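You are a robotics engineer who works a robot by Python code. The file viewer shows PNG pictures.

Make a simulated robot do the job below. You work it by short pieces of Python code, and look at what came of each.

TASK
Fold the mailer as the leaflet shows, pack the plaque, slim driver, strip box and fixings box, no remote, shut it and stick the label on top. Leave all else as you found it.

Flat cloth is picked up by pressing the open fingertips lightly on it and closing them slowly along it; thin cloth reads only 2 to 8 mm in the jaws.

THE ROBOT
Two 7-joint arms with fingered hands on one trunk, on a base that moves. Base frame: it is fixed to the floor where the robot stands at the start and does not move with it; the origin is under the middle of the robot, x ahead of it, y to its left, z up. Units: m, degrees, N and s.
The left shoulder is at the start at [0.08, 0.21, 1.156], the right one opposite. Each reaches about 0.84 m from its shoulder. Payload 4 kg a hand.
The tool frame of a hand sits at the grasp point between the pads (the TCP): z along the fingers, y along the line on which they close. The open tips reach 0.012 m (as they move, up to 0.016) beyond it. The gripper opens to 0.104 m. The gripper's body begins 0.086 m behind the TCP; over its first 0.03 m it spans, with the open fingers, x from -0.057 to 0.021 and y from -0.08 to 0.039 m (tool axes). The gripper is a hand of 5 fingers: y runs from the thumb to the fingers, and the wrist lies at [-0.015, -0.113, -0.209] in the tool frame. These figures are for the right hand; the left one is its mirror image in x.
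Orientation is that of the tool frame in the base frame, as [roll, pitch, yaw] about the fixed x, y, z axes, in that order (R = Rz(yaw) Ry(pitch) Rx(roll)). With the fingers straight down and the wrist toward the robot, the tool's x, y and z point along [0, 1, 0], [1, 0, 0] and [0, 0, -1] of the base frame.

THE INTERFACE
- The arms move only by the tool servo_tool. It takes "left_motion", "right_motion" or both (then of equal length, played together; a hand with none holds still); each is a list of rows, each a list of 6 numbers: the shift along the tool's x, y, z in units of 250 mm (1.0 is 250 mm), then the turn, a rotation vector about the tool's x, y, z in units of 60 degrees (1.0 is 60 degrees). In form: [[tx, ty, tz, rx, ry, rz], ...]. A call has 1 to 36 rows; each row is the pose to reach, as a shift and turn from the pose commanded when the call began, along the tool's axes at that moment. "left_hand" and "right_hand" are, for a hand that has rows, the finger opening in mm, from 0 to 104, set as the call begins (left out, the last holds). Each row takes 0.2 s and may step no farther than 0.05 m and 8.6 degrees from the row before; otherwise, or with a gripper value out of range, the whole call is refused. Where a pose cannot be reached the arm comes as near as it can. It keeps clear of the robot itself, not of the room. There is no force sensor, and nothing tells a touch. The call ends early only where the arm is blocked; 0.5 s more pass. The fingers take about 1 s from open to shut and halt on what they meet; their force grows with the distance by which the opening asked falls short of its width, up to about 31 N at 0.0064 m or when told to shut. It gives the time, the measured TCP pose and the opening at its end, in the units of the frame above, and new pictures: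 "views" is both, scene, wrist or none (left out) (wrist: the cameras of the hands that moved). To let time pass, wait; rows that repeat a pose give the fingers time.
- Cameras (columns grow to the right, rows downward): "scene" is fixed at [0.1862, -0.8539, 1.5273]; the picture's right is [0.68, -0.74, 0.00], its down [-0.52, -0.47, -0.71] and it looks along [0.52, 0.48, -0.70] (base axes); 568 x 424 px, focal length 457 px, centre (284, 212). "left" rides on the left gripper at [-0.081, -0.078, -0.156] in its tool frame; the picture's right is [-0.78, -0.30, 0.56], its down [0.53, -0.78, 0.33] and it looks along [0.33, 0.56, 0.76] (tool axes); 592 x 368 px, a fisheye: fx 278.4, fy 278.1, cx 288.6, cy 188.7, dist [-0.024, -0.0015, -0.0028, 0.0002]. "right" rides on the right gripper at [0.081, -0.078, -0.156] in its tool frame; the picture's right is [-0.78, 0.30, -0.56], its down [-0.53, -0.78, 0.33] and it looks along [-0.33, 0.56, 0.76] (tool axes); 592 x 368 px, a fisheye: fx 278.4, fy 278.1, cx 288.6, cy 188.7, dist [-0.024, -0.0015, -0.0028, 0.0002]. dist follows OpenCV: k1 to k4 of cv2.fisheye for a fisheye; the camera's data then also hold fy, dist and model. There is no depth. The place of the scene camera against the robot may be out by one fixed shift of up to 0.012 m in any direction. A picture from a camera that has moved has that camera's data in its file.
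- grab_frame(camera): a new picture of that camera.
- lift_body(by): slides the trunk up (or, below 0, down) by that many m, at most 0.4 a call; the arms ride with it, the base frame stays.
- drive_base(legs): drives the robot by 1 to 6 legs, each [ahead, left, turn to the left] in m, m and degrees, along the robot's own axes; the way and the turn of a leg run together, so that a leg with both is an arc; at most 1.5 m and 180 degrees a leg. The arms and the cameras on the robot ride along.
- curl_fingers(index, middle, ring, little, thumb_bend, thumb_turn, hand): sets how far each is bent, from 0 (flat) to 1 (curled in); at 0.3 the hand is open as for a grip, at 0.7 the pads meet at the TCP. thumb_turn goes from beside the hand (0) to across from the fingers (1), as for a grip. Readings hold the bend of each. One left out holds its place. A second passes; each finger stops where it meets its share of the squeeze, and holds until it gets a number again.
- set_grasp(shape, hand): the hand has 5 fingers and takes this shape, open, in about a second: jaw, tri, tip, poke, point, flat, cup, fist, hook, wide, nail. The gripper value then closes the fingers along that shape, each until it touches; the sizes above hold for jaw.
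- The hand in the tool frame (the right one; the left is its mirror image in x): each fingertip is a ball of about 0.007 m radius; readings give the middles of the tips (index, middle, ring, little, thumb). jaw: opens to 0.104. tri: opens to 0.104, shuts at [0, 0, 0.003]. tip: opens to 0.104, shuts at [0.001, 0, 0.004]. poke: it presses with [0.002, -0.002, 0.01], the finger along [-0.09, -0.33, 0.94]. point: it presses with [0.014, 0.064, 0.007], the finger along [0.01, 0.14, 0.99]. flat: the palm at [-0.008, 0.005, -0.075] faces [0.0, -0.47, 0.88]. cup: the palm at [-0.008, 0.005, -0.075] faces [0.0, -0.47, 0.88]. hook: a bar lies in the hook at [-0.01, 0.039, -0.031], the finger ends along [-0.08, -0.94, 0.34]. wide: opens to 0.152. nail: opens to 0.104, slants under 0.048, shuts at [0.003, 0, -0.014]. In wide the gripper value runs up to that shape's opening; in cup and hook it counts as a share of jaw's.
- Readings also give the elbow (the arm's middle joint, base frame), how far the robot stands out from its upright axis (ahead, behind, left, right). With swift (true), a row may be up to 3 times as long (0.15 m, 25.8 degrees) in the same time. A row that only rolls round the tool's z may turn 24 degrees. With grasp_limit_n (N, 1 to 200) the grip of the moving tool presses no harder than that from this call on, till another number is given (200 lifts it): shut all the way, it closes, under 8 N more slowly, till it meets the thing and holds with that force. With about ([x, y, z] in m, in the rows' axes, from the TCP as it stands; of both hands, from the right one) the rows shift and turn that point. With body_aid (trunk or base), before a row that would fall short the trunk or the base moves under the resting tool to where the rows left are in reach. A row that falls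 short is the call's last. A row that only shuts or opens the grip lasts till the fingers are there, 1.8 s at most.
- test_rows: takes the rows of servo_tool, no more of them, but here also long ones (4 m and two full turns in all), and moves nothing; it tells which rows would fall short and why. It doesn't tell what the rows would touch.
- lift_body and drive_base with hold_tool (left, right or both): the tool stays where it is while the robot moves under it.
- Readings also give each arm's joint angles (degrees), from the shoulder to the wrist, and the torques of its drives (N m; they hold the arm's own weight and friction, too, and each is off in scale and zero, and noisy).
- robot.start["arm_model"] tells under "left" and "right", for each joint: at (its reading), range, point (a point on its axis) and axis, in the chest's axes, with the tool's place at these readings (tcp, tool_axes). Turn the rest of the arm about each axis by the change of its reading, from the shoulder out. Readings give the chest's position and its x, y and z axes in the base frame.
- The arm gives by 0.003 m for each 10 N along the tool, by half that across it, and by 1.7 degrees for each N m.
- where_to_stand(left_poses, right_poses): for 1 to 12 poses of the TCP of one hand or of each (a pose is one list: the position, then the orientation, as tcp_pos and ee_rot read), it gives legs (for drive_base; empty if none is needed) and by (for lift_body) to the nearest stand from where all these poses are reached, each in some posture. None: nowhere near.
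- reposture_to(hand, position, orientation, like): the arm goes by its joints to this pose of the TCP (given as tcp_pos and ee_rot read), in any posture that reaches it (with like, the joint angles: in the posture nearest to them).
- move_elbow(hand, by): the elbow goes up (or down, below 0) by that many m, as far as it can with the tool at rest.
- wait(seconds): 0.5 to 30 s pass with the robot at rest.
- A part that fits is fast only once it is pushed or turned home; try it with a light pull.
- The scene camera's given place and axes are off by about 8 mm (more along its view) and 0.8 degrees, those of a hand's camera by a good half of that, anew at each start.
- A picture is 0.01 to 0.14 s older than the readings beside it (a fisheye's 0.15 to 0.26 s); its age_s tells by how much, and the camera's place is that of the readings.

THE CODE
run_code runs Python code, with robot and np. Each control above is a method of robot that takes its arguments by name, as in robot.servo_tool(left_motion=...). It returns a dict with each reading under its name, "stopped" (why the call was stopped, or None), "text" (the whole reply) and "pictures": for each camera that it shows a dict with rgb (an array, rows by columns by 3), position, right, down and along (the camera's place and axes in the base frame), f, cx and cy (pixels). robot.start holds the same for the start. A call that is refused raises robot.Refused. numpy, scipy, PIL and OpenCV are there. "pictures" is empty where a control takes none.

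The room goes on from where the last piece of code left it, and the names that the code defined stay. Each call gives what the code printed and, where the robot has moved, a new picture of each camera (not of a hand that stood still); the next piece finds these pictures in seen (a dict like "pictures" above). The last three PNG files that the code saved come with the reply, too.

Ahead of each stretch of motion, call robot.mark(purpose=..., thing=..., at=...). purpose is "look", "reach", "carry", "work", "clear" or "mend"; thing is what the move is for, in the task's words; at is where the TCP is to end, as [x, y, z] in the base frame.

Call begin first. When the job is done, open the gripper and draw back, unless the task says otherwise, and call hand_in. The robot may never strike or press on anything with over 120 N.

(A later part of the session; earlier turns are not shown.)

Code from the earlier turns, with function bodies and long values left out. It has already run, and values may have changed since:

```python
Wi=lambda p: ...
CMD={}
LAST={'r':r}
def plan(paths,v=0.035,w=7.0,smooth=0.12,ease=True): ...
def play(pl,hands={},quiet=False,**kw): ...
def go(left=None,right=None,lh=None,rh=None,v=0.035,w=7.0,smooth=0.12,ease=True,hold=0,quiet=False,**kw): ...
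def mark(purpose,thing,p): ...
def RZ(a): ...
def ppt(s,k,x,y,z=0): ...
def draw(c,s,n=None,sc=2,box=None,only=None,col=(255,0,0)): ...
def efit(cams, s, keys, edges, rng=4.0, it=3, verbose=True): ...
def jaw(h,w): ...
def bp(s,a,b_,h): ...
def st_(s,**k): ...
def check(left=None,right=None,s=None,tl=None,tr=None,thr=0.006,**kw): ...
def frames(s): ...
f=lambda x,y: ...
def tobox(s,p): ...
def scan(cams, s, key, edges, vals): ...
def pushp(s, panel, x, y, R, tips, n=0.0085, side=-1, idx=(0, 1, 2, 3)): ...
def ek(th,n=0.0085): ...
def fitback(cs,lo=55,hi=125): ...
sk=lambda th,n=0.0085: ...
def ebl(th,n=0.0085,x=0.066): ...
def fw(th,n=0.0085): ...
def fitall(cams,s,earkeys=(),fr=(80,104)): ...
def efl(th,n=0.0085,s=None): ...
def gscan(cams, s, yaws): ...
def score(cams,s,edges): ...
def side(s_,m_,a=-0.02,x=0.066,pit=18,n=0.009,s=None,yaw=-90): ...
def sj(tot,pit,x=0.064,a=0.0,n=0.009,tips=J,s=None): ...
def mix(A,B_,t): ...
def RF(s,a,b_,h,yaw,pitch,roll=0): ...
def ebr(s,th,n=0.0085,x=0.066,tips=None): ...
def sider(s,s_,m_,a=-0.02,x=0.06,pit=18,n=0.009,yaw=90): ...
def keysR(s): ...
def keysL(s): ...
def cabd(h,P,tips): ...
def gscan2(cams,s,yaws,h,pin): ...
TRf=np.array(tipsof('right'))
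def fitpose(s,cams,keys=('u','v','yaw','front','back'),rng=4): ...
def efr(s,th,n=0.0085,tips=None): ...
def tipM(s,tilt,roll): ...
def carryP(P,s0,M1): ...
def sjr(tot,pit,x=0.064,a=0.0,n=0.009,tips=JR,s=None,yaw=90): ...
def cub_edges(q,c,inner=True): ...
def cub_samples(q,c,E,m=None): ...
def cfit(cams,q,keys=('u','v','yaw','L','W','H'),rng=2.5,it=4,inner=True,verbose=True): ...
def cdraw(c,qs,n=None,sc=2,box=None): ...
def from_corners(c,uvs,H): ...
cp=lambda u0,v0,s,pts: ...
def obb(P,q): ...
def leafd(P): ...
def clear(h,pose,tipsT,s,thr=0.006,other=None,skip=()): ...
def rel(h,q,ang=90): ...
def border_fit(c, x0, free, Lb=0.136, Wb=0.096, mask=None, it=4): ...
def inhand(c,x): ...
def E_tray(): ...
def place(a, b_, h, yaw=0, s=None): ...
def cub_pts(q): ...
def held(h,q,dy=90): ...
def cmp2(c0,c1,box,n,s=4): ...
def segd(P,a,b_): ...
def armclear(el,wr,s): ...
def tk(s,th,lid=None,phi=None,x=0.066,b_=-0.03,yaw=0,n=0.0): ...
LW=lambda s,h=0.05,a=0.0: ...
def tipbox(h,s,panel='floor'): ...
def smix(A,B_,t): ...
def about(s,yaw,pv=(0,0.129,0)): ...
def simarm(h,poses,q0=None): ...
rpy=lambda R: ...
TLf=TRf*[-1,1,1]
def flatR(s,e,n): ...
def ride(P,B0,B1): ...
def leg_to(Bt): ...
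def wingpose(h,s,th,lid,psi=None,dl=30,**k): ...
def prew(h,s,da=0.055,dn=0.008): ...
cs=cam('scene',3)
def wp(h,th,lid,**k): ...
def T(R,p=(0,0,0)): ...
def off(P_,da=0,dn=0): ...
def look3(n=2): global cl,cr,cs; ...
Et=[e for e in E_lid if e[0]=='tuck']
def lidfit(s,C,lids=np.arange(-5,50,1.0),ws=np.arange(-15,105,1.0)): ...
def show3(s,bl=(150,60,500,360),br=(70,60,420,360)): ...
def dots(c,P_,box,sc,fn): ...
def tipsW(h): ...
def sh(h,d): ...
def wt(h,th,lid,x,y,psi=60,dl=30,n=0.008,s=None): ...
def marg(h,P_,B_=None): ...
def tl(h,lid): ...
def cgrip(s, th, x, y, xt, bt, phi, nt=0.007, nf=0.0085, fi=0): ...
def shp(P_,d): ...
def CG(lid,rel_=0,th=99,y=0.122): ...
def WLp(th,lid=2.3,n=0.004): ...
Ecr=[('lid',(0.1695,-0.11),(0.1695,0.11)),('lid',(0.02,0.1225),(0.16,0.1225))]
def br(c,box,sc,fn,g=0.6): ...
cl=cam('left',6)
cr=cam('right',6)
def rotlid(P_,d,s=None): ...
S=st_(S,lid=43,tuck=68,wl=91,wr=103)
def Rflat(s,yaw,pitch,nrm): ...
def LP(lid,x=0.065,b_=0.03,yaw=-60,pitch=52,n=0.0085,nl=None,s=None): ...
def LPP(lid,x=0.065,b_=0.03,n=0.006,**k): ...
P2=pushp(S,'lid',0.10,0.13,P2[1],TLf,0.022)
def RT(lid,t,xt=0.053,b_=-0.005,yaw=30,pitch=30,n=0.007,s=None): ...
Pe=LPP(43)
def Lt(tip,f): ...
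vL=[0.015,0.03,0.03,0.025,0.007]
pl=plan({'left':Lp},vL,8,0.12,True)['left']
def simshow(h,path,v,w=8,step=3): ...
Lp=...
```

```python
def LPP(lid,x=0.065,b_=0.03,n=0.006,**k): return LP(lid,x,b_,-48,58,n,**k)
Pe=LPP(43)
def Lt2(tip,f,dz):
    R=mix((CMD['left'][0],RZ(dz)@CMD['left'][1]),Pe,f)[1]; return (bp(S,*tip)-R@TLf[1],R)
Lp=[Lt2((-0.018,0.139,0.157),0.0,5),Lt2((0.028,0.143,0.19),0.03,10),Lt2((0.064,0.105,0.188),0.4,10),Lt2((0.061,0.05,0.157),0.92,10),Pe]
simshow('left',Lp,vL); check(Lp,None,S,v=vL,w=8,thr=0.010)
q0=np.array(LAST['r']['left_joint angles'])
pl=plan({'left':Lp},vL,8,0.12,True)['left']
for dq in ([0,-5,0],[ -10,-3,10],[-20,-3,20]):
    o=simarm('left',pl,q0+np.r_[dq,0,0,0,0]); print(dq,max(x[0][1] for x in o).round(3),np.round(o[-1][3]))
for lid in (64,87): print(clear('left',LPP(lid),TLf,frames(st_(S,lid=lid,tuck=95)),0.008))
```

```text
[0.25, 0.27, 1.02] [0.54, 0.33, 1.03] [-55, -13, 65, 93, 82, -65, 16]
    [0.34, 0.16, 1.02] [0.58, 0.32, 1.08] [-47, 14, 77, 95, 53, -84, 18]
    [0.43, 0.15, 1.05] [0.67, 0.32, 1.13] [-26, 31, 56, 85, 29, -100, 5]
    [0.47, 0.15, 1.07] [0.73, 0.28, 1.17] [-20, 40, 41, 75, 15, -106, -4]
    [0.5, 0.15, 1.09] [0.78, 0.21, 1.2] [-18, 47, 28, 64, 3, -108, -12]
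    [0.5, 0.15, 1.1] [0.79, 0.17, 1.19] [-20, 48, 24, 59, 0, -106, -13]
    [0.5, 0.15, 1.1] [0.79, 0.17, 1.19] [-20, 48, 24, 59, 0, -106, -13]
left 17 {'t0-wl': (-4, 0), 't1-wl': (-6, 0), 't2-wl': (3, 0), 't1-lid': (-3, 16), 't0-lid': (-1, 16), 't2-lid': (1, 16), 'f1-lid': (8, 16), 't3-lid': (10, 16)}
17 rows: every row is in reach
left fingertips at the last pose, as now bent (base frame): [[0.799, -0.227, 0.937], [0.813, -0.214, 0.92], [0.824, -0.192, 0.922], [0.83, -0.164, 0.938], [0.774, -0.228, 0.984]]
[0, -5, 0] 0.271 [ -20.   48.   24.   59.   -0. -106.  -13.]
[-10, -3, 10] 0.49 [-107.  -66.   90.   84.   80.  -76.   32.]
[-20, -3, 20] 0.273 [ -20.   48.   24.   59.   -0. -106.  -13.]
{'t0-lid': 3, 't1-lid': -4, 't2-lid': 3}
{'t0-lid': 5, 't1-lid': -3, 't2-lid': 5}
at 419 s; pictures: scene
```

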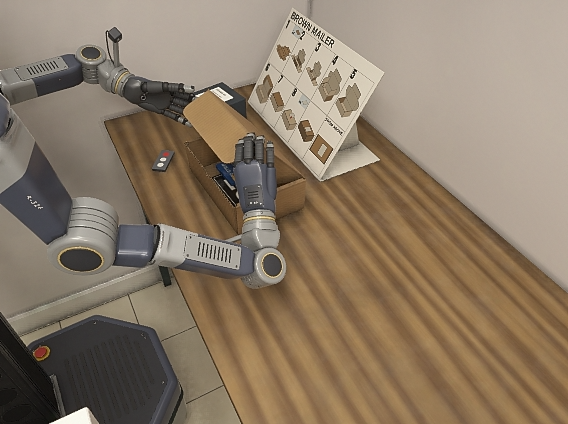

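```python
mark('reach','lid of the mailer',Pe[0])
r=play({'left':pl[:6]},{'left':None,'right':None},False)
el=Wi(np.array(r['left_elbow'])); print('elbow',np.round(el,3))
if el[1]<0.26 and r['left_joint angles'][1]>0:
    r=play({'left':pl[6:]},{'left':None,'right':None},False,views='both')
    C=look3(3); S3=dict(S)
    S3['lid']=scan([cs,cr],S3,'lid',Ecr,np.arange(33,52,0.5)); S3['tuck']=scan([cs,cr],S3,'tuck',Et,np.arange(50,95,1.0))
    show3(S3,(100,20,480,340),(10,100,390,368)); print(tipbox('left',S3,'lid'))
```

```text
t 420.6 stopped: None
  left tcp [0.7292 0.1306 1.0086] err mm [ 0.  -0.1  1.5] rot [ 0.   0.2 -0.2] w 0.0 elb [0.41 0.15 1.04] q [-29.9, 26.7, 61.6, 89.0, 36.1, -97.4, 9.2] tq [-0.06, 6.39, -1.63, 3.53, 1.36, 0.29, -0.13]
  right tcp [ 0.7544 -0.0834  0.966 ] err mm [-1.8 -1.4  1.9] rot [ 0.3 -0.6 -0. ] w 0.0531 elb [ 0.41 -0.21  1.02] q [11.3, 21.5, 11.7, 37.6, 112.8, -99.6, -134.8] tq [0.65, 7.29, -0.27, 3.51, 0.12, 0.78, -0.04]
elbow [0.407 0.146 1.044]
t 423.1 stopped: None
  left tcp [0.7443 0.0914 0.9653] err mm [ 0.4 -1.7  0.3] rot [ 0.1 -0.2 -0.1] w 0.0 elb [0.5  0.15 1.1 ] q [-19.7, 47.6, 22.2, 59.4, 1.1, -106.1, -12.7] tq [1.08, 11.3, -0.99, 3.66, 0.34, 0.03, -0.05]
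  right tcp [ 0.7547 -0.0835  0.9655] err mm [-1.5 -1.4  1.4] rot [ 0.4 -0.5  0.2] w 0.0531 elb [ 0.41 -0.21  1.02] q [11.2, 21.5, 11.7, 37.6, 112.8, -99.5, -134.8] tq [0.79, 7.41, -0.06, 3.78, 0.23, 0.6, 0.0]
lid [(44.0, 16.77), (43.5, 16.72), (43.0, 16.34), (42.5, 15.97)] median 11.2
tuck [(68.0, 26.31), (69.0, 26.24), (70.0, 25.54), (67.0, 19.69)] median 15.05
[[ 0.0809  0.0109 -0.0106]
 [ 0.0603  0.0265 -0.0082]
 [ 0.06    0.0507 -0.0119]
 [ 0.0724  0.0791 -0.0213]
 [ 0.1312  0.0024 -0.024 ]]
at 423 s; pictures: scene, left, a.png, b.png, c.png
```

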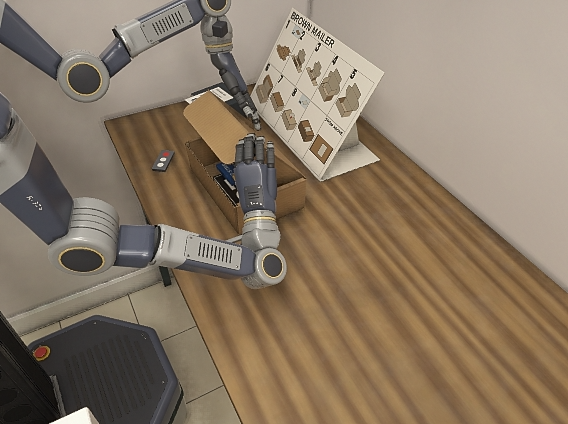

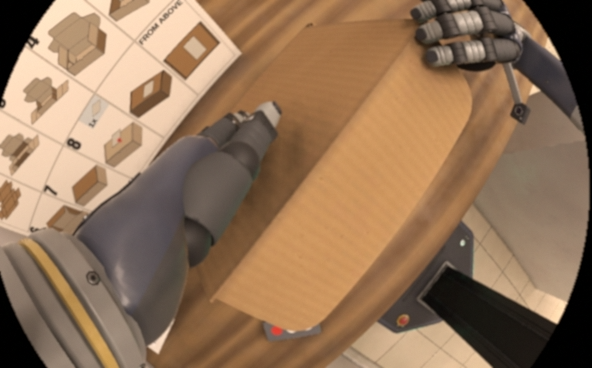

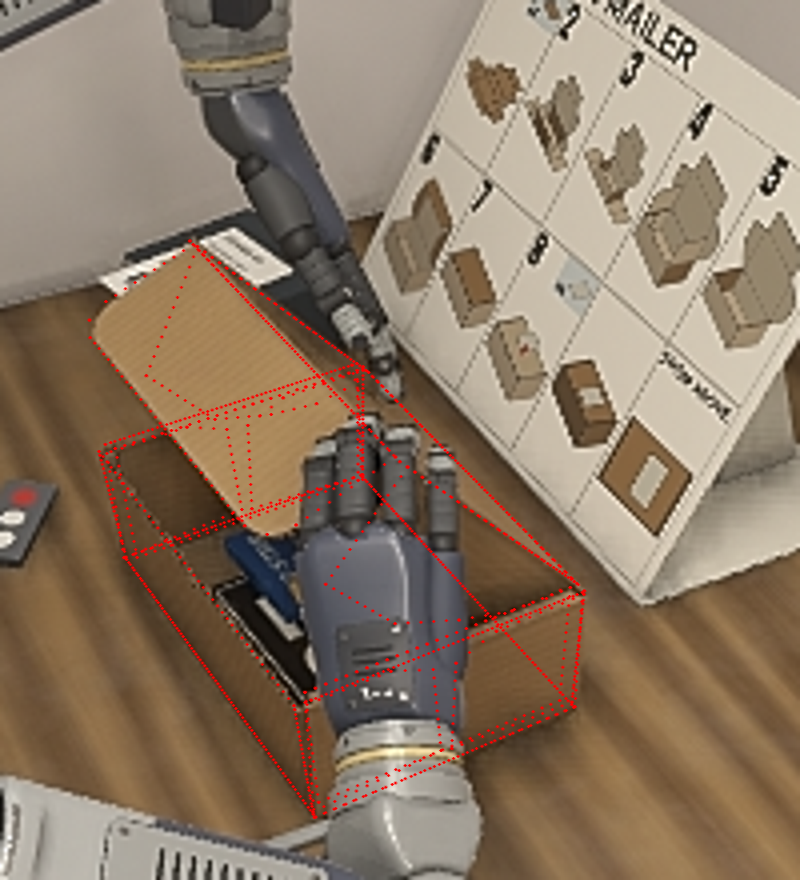

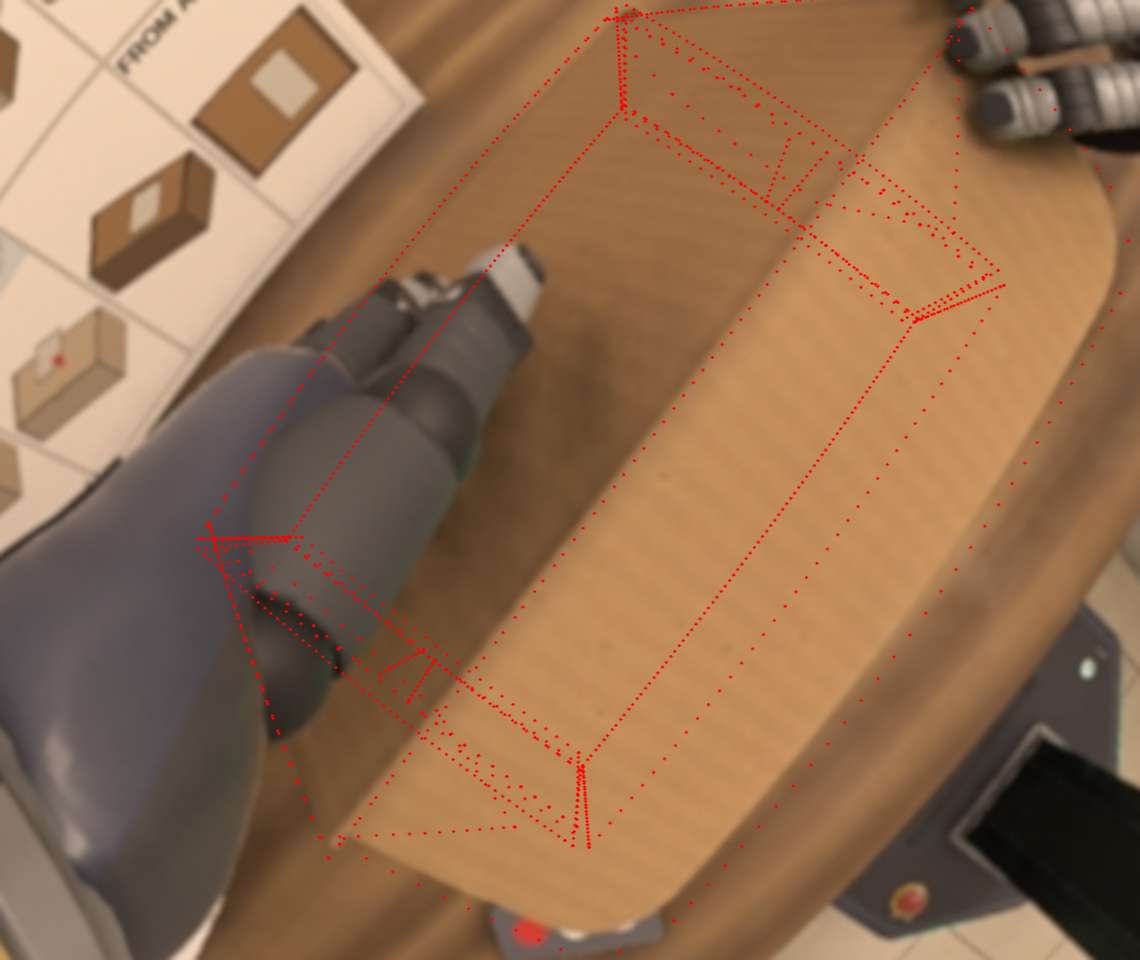

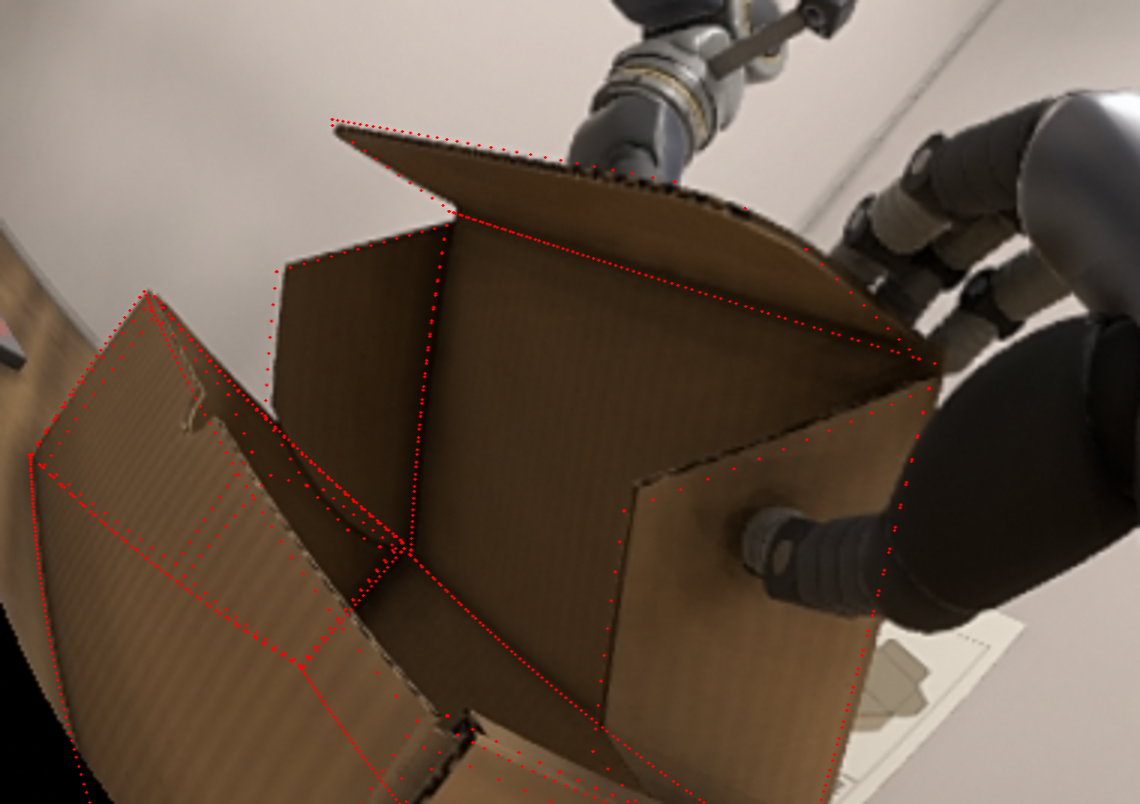

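```python
S=st_(S,lid=43.7,tuck=68,wl=90,wr=103)
def RTT(lid,t,n=0.007,xt=0.053,**k): return RT(lid,t,xt,0.0,22,33,n,**k)
Ppre=shp(RTT(43,54,0.028),[-0.008,0,0])
c0=CMD['right']
R1=(c0[0]-c0[1][:,2]*0.028+np.array([0,0,0.008]),c0[1])
R2=(bp(S,-0.105,-0.15,0.235),mix(c0,Ppre,0.45)[1])
Rp=[R1,R2,Ppre]; vR=[0.012,0.035,0.035]
print(np.round(tobox(S,c0[0]),3),np.round(tobox(S,R1[0]),3),np.round(tobox(S,Ppre[0]),3))
simshow('right',Rp,vR)
Sx=st_(S,lid=42,tuck=55,wr=90)
check(None,Rp,Sx,tr=jaw('right',85),v=vR,w=8,thr=0.012)
J85=np.array(jaw('right',85))
for f in (0,0.25,0.5,0.75,1): print(f,clear('right',Ppre,J85*(1-f)+TRf*f,frames(Sx),0.02,other=('left',CMD['left'],TLf)))
```

```text
[-0.034 -0.113  0.182] [-0.05  -0.136  0.194] [-0.185 -0.027  0.23 ]
    [0.41, -0.21, 1.03] [0.67, -0.3, 0.89] [12, 21, 12, 38, 112, -99, -134]
    [0.36, -0.2, 1.01] [0.63, -0.32, 0.93] [14, 11, 12, 59, 110, -93, -120]
    [0.29, -0.19, 1.01] [0.57, -0.31, 1.03] [14, -3, 12, 93, 93, -75, -93]
    [0.25, -0.19, 1.02] [0.53, -0.25, 1.13] [9, -10, 7, 117, 61, -66, -59]
    [0.28, -0.21, 1.02] [0.51, -0.15, 1.19] [-2, -5, -10, 128, 15, -75, -15]
    [0.36, -0.2, 1.01] [0.52, -0.06, 1.23] [-14, 11, -21, 122, -3, -101, 12]
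    [0.36, -0.2, 1.01] [0.52, -0.06, 1.23] [-14, 11, -21, 122, -3, -101, 12]
right 16 {'t2-lid': (12, 0), 't0-tuck': (5, 0), 't1-tuck': (7, 0), 't2-tuck': (12, 0), 'tt-wr': (-5, 0)}
16 rows: every row is in reach
right fingertips at the last pose, as now bent (base frame): [[0.598, -0.191, 1.005], [0.602, -0.208, 1.004], [0.599, -0.225, 1.009], [0.598, -0.241, 1.022], [0.531, -0.205, 1.012]]
0 {}
0.25 {'t2-tuck': 18}
0.5 {'t1-tuck': 13, 't2-tuck': 15}
0.75 {'t1-tuck': 14, 't2-tuck': 19}
1 {'t1-tuck': 17}
at 423 s; pictures: scene
```

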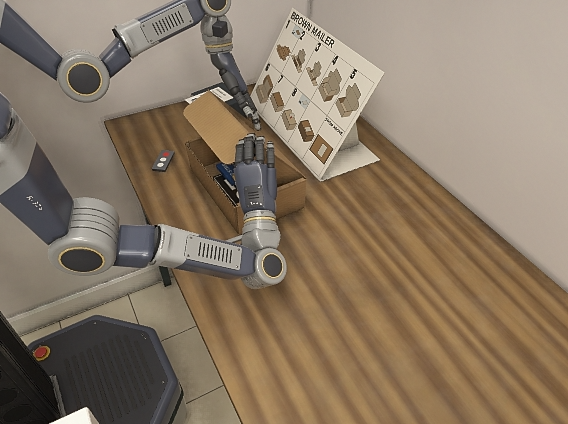

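```python
mark('reach','tuck flap of the lid',Ppre[0])
r=go(right=Rp,rh=85,v=vR,w=8)
r=robot.set_grasp(shape='flat',hand='right'); LAST['r']=r
C=look3(3); S3=dict(S)
Ecr=[('lid',(0.1695,-0.11),(0.1695,0.11)),('lid',(0.02,-0.1225),(0.16,-0.1225))]
S3['lid']=scan([cs,cl],S3,'lid',Ecr,np.arange(33,52,0.5)); S3['tuck']=scan([cs,cr],S3,'tuck',Et,np.arange(45,95,1.0))
Efr=[('front',(0.088,-0.13),(0.088,-0.02)),('front',(0.088,0.02),(0.088,0.13)),('front',(0,-0.13),(0,0.13)),('sr',(0,-0.085),(0,0.085)),('sr',(0,0.0875),(0.0895,0.0875)),('sr',(0,-0.0875),(0.0895,-0.0875))]
S3=efit([cs,cr],S3,['u','v','yaw','lid','tuck','front'],Et+Ecr+Efr,rng=3,it=3)
show3(S3,(100,0,500,340),(100,20,480,340)); print(tipbox('left',S3,'lid')); print(tipbox('right',S3,'tuck'))
```

```text
t 426.8 stopped: None
  left tcp [0.7448 0.0926 0.9659] err mm [ 0.9 -0.4  0.9] rot [-0.1 -0.2  0.1] w 0.0 elb [0.5  0.15 1.1 ] q [-19.7, 47.4, 22.3, 59.9, 1.2, -106.0, -12.7] tq [0.22, 9.97, -1.15, 3.14, 0.33, -0.33, -0.07]
  right tcp [ 0.6003 -0.0054  1.0128] err mm [ 0.  -1.1  0.8] rot [ 0.   0.1 -0.2] w 0.0869 elb [ 0.36 -0.2   1.01] q [-15.0, 10.9, -20.6, 122.4, -3.6, -101.3, 12.2] tq [0.7, 5.83, 0.35, 4.02, -0.11, 0.74, -0.01]
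lid [(39.0, 22.12), (38.5, 18.21), (39.5, 18.1), (40.0, 15.07)] median 3.82
tuck [(68.0, 21.64), (67.0, 21.48), (69.0, 21.13), (66.0, 21.09)] median 12.36
{'u': 0.7824, 'v': 0.0311, 'yaw': 2.8474, 'lid': 38.9366, 'tuck': 65.2161, 'front': 88.8168} n 460 med 0.32
[[ 0.0807  0.0145 -0.006 ]
 [ 0.0612  0.0306 -0.0061]
 [ 0.0601  0.0543 -0.0089]
 [ 0.0734  0.0827 -0.017 ]
 [ 0.132   0.0058 -0.0148]]
[[ 0.085   0.0205 -0.0377]
 [ 0.0729  0.0028 -0.0262]
 [ 0.0668 -0.0199 -0.0338]
 [ 0.0792 -0.0483 -0.0481]
 [ 0.1282  0.0383 -0.0742]]
at 428 s; pictures: scene, right, a.png, b.png, c.png
```

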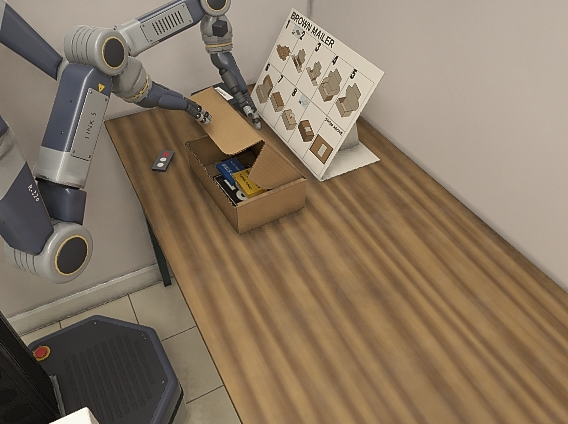

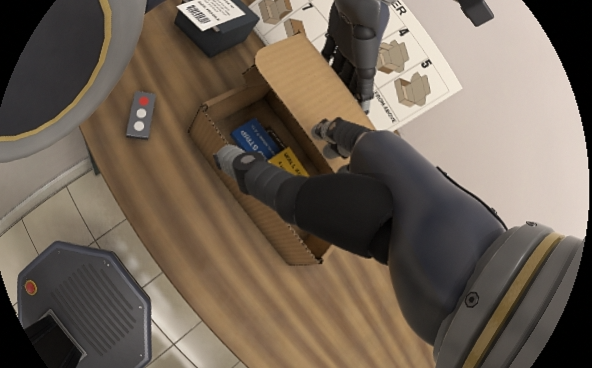

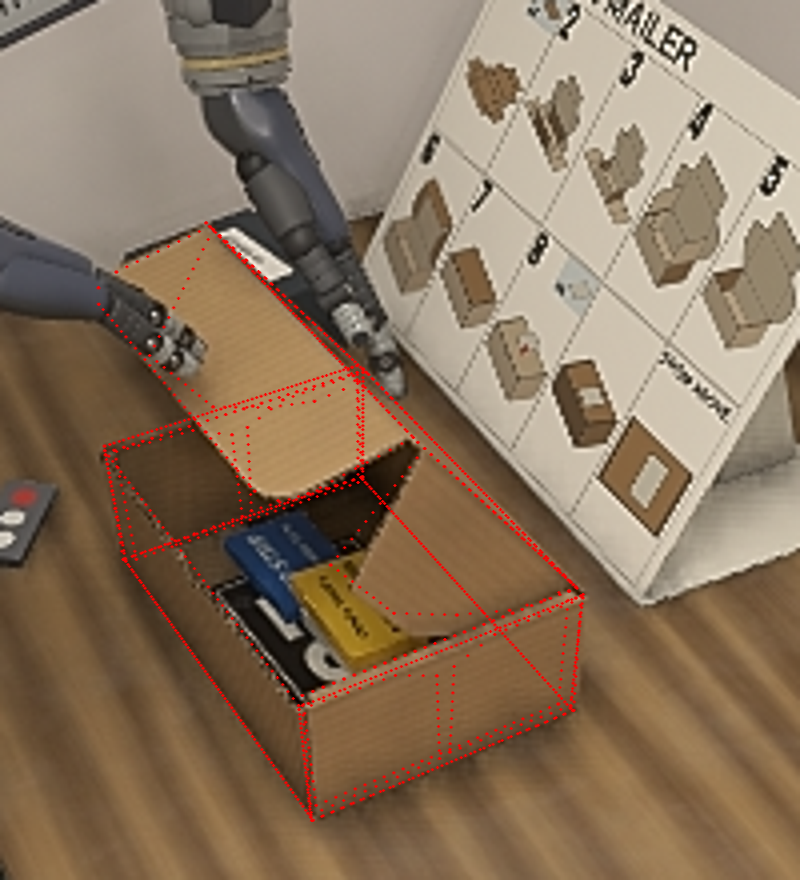

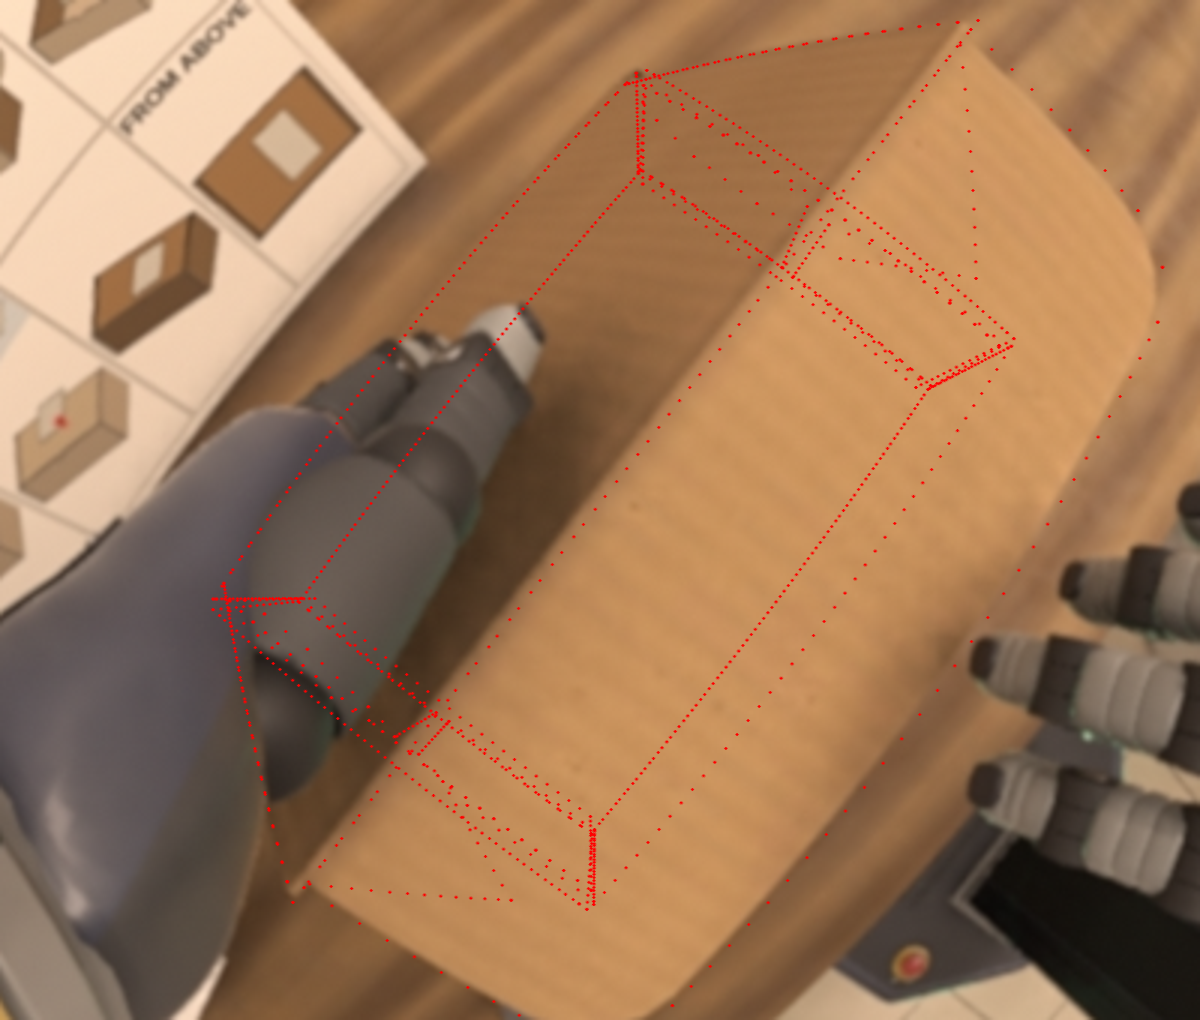

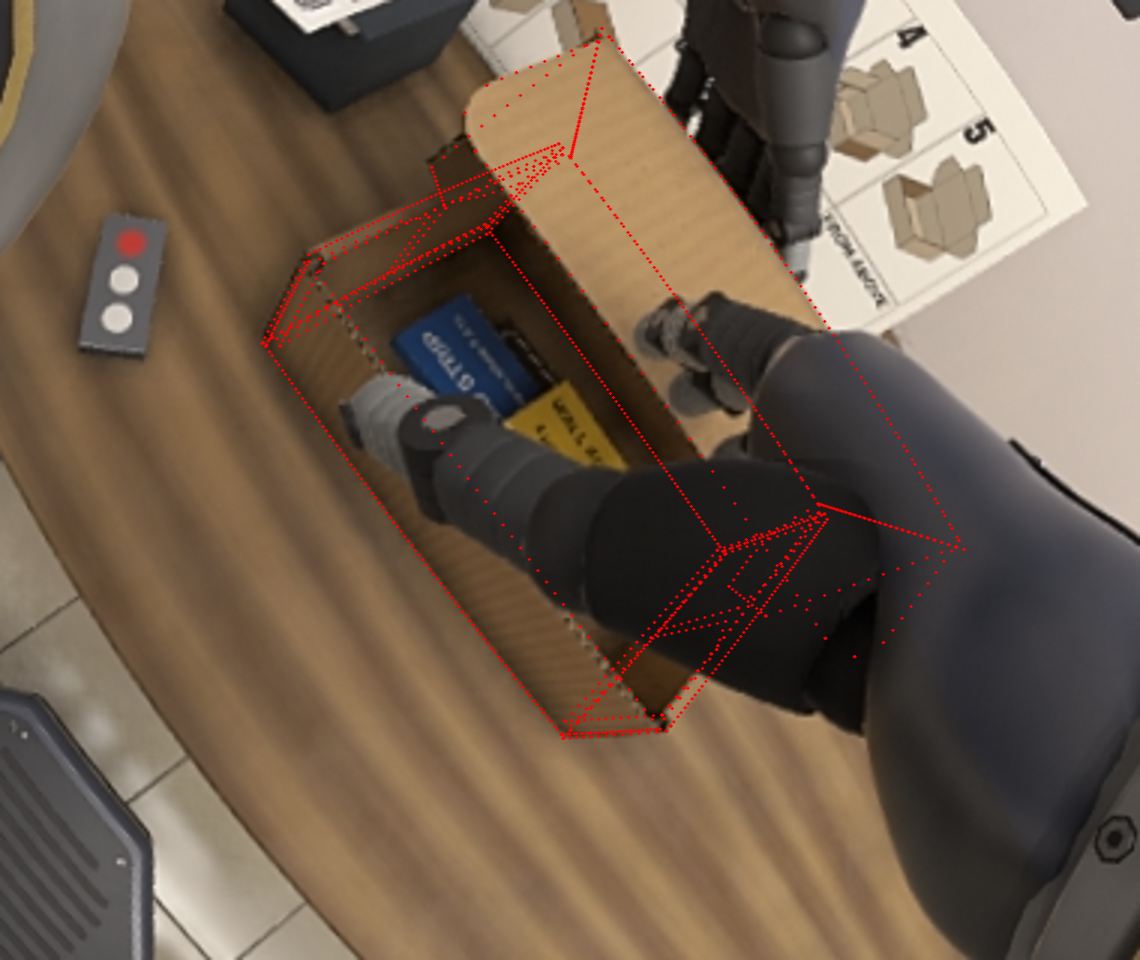

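```python
S=st_(S,u=0.783,v=0.032,yaw=3.0,lid=39,tuck=65,wl=90,wr=90,front=87.5)
Rp=[RTT(40,63,0.016),RTT(42,67,0.007),RTT(46,85,0.006),RTT(50,103,0.005)]
Lp=[LPP(44),LPP(46),LPP(50),LPP(54)]
check(Lp,Rp,None,v=[0.012,0.006,0.012,0.012],w=4)
mark('work','tuck flap of the lid',Rp[-1][0])
r=go(left=Lp,right=Rp,v=[0.012,0.007,0.011,0.011],w=4,smooth=0.08,views='both')
def fitclose(s,lids,tucks):
    global C
    C=look3(3); s=dict(s)
    s['lid']=scan([cs,cr],s,'lid',Ecr,lids); s['tuck']=scan([cs,cr],s,'tuck',Et,tucks)
    s=efit([cs,cr],s,['u','v','yaw','lid','tuck','front'],Et+Ecr+Efr,rng=3,it=3)
    print('tuck tip',np.round(tobox(s,ppt(s,'tuck',0.08,0,0)),4),'wall top',np.round(tobox(s,ppt(s,'front',0.088,0,0)),4))
    draw(cs,s,'a.png',6,(170,80,320,245)); draw(cl,s,'b.png',2); draw(cr,s,'c.png',3,(130,0,480,330)); print(tipbox('left',s,'lid')[:3]); print(tipbox('right',s,'tuck')[:3]); return s
S3=fitclose(st_(S,lid=50,tuck=103),np.arange(40,60,0.5),np.arange(80,115,1.0))
```

```text
left 11 {}
right 11 {}
11 rows: every row is in reach
left fingertips at the last pose, as now bent (base frame): [[0.786, -0.224, 0.93], [0.803, -0.212, 0.915], [0.814, -0.191, 0.917], [0.822, -0.164, 0.933], [0.759, -0.224, 0.975]]
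right fingertips at the last pose, as now bent (base frame): [[0.675, -0.178, 0.942], [0.684, -0.199, 0.934], [0.682, -0.223, 0.942], [0.66, -0.245, 0.953], [0.633, -0.146, 0.97]]
t 430.4 stopped: None
  left tcp [0.7344 0.097  0.9581] err mm [ 0.7 -0.8  1.8] rot [-0.3 -0.1  0.2] w 0.0 elb [0.49 0.15 1.08] q [-20.2, 45.0, 20.6, 62.6, 1.1, -106.0, -16.4] tq [0.41, 10.25, -1.2, 3.32, 0.34, -0.2, -0.1]
  right tcp [0.6135 0.0014 0.9292] err mm [-1.3 -0.9  0.9] rot [ 0.3 -0.5 -0.1] w 0.0001 elb [ 0.32 -0.21  1.01] q [-13.5, 1.4, -20.0, 111.5, -5.6, -80.6, 10.4] tq [1.16, 5.24, 0.47, 4.42, -0.22, 1.08, 0.03]
lid [(51.5, 15.15), (51.0, 14.67), (52.0, 12.81), (48.0, 11.94)] median 9.19
tuck [(106.0, 18.71), (105.0, 18.66), (104.0, 18.56), (107.0, 18.53)] median 10.75
{'u': 0.7814, 'v': 0.0303, 'yaw': 3.3702, 'lid': 51.0588, 'tuck': 105.8638, 'front': 88.6877} n 464 med 0.44
tuck tip [-0.071   0.      0.1274] wall top [-0.0888 -0.      0.088 ]
[[ 0.0819  0.0148 -0.0095]
 [ 0.0633  0.029  -0.0043]
 [ 0.0599  0.053  -0.012 ]]
[[ 0.0556  0.0259 -0.0277]
 [ 0.0501  0.0107 -0.0098]
 [ 0.0448 -0.0124 -0.0105]]
at 430 s; pictures: scene, right, left, a.png, b.png, c.png
```

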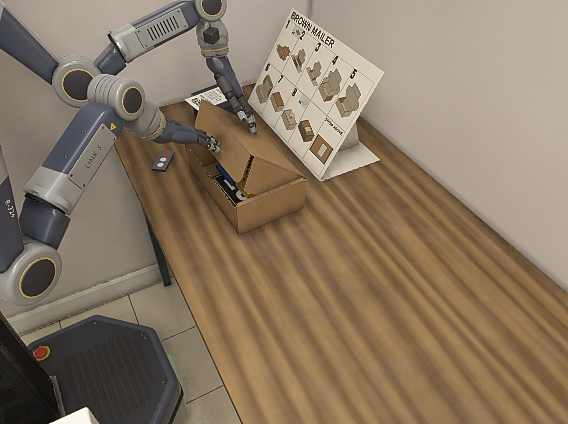

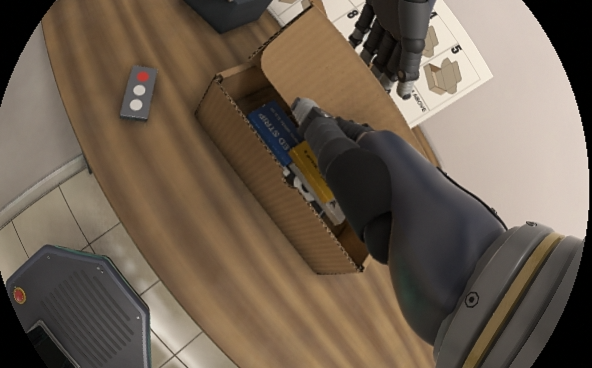

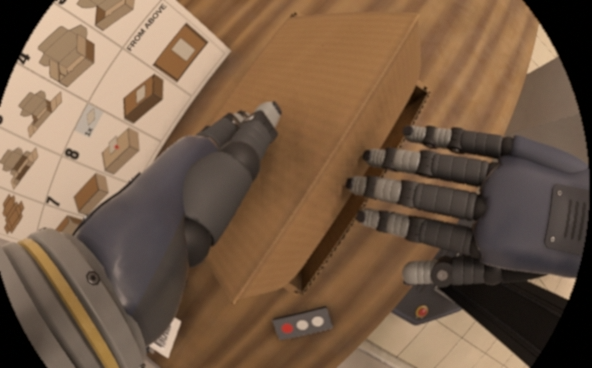

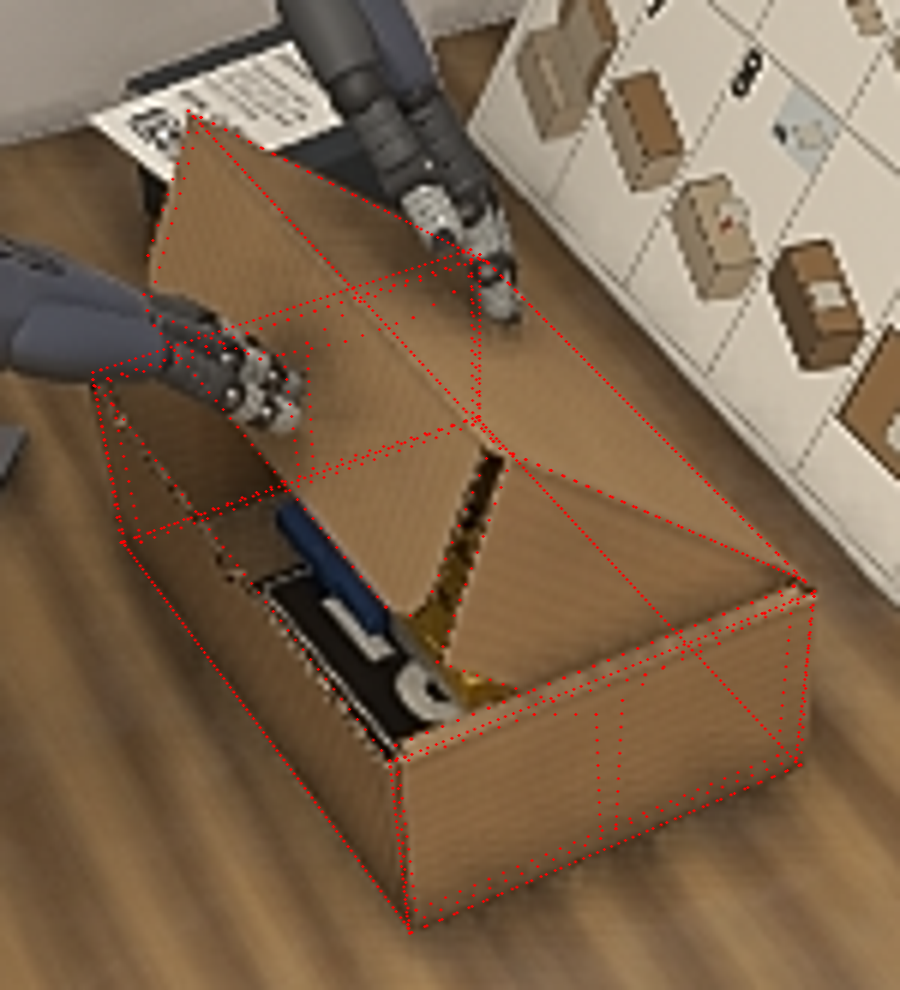

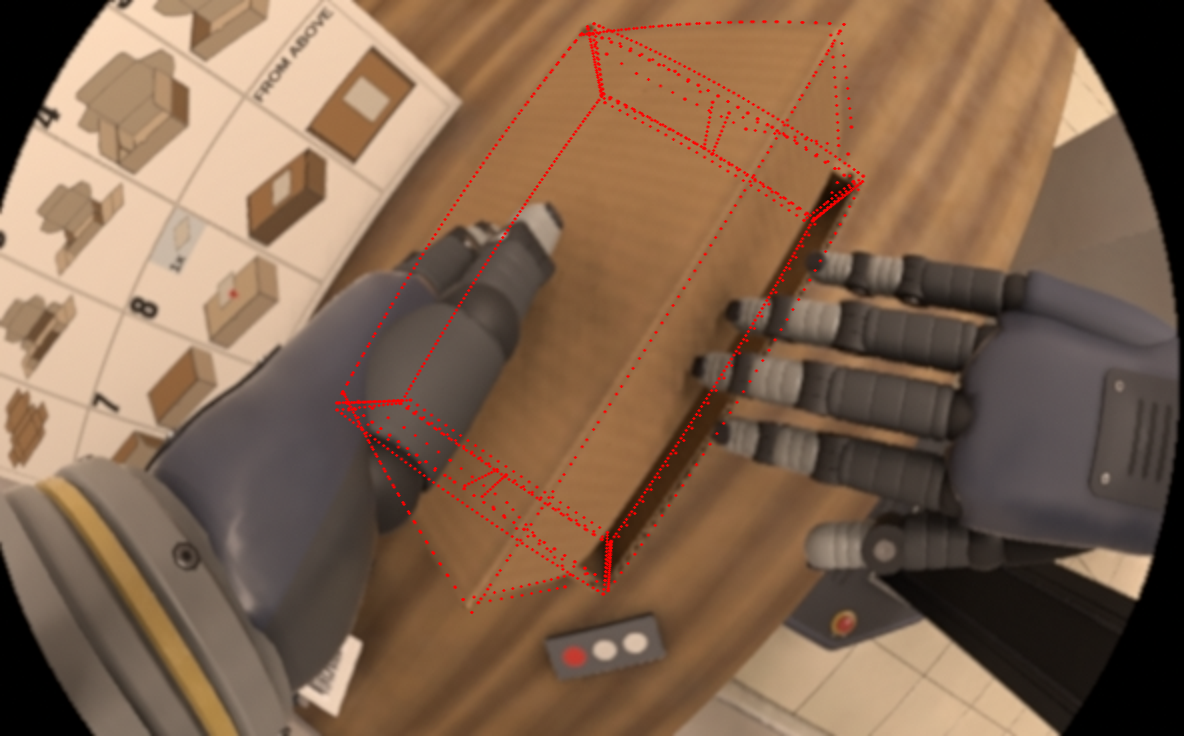

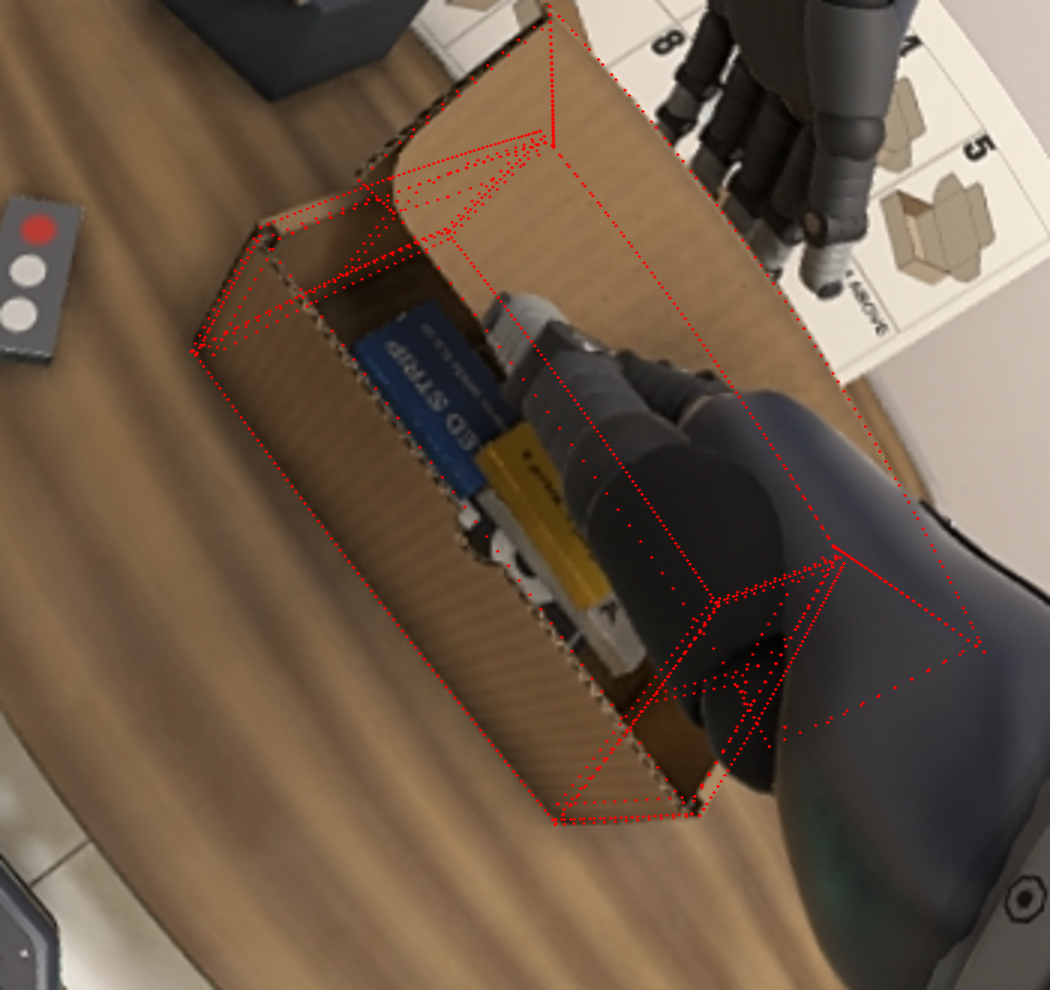

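```python
Rp=[RTT(55,102.5,0.005,xt=0.052),RTT(60,102,0.005,xt=0.051),RTT(64.5,102,0.005,xt=0.050)]
Lp=[LPP(59),LPP(64),LPP(68.5)]
print(clear('right',Rp[-1],TRf,frames(st_(S,lid=65,tuck=104)),0.012))
mark('work','lid of the mailer, tuck flap into the box',Rp[-1][0])
r=go(left=Lp,right=Rp,v=0.008,w=4,smooth=0.08,views='both')
S3=fitclose(st_(S,lid=65,tuck=104),np.arange(56,72,0.5),np.arange(90,115,1.0))
```

```text
{'t1-tuck': -3, 't2-tuck': -3}
t 432.3 stopped: None
  left tcp [0.728  0.1073 0.9437] err mm [2.1 0.1 2.8] rot [ 0.  -0.3  0.1] w 0.0 elb [0.48 0.16 1.07] q [-20.5, 41.5, 17.3, 65.9, 0.3, -104.5, -23.0] tq [0.84, 9.39, -0.82, 2.69, 0.06, -0.17, -0.01]
  right tcp [0.5998 0.0032 0.8899] err mm [-2.4 -0.9  0.4] rot [ 0.3 -0.1  0.1] w 0.0001 elb [ 0.29 -0.22  1.01] q [-13.9, -4.0, -20.2, 108.0, -7.6, -72.4, 11.3] tq [0.76, 4.69, 0.04, 5.47, -0.26, 1.0, 0.06]
lid [(65.0, 23.29), (64.5, 21.95), (64.0, 18.82), (65.5, 17.5)] median 11.32
tuck [(107.0, 18.02), (108.0, 17.91), (106.0, 17.68), (109.0, 17.28)] median 11.63
{'u': 0.7811, 'v': 0.032, 'yaw': 3.1466, 'lid': 64.4136, 'tuck': 107.6459, 'front': 88.6714} n 470 med 0.27
tuck tip [-0.0734  0.      0.0885] wall top [-0.0888  0.      0.088 ]
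[[ 0.0819  0.0152 -0.0111]
 [ 0.0614  0.0292 -0.0073]
 [ 0.0567  0.0513 -0.0144]]
[[ 0.0523  0.0268 -0.0312]
 [ 0.0509  0.0119 -0.0107]
 [ 0.0465 -0.0109 -0.0117]]
at 432 s; pictures: scene, right, left, a.png, b.png, c.png
```

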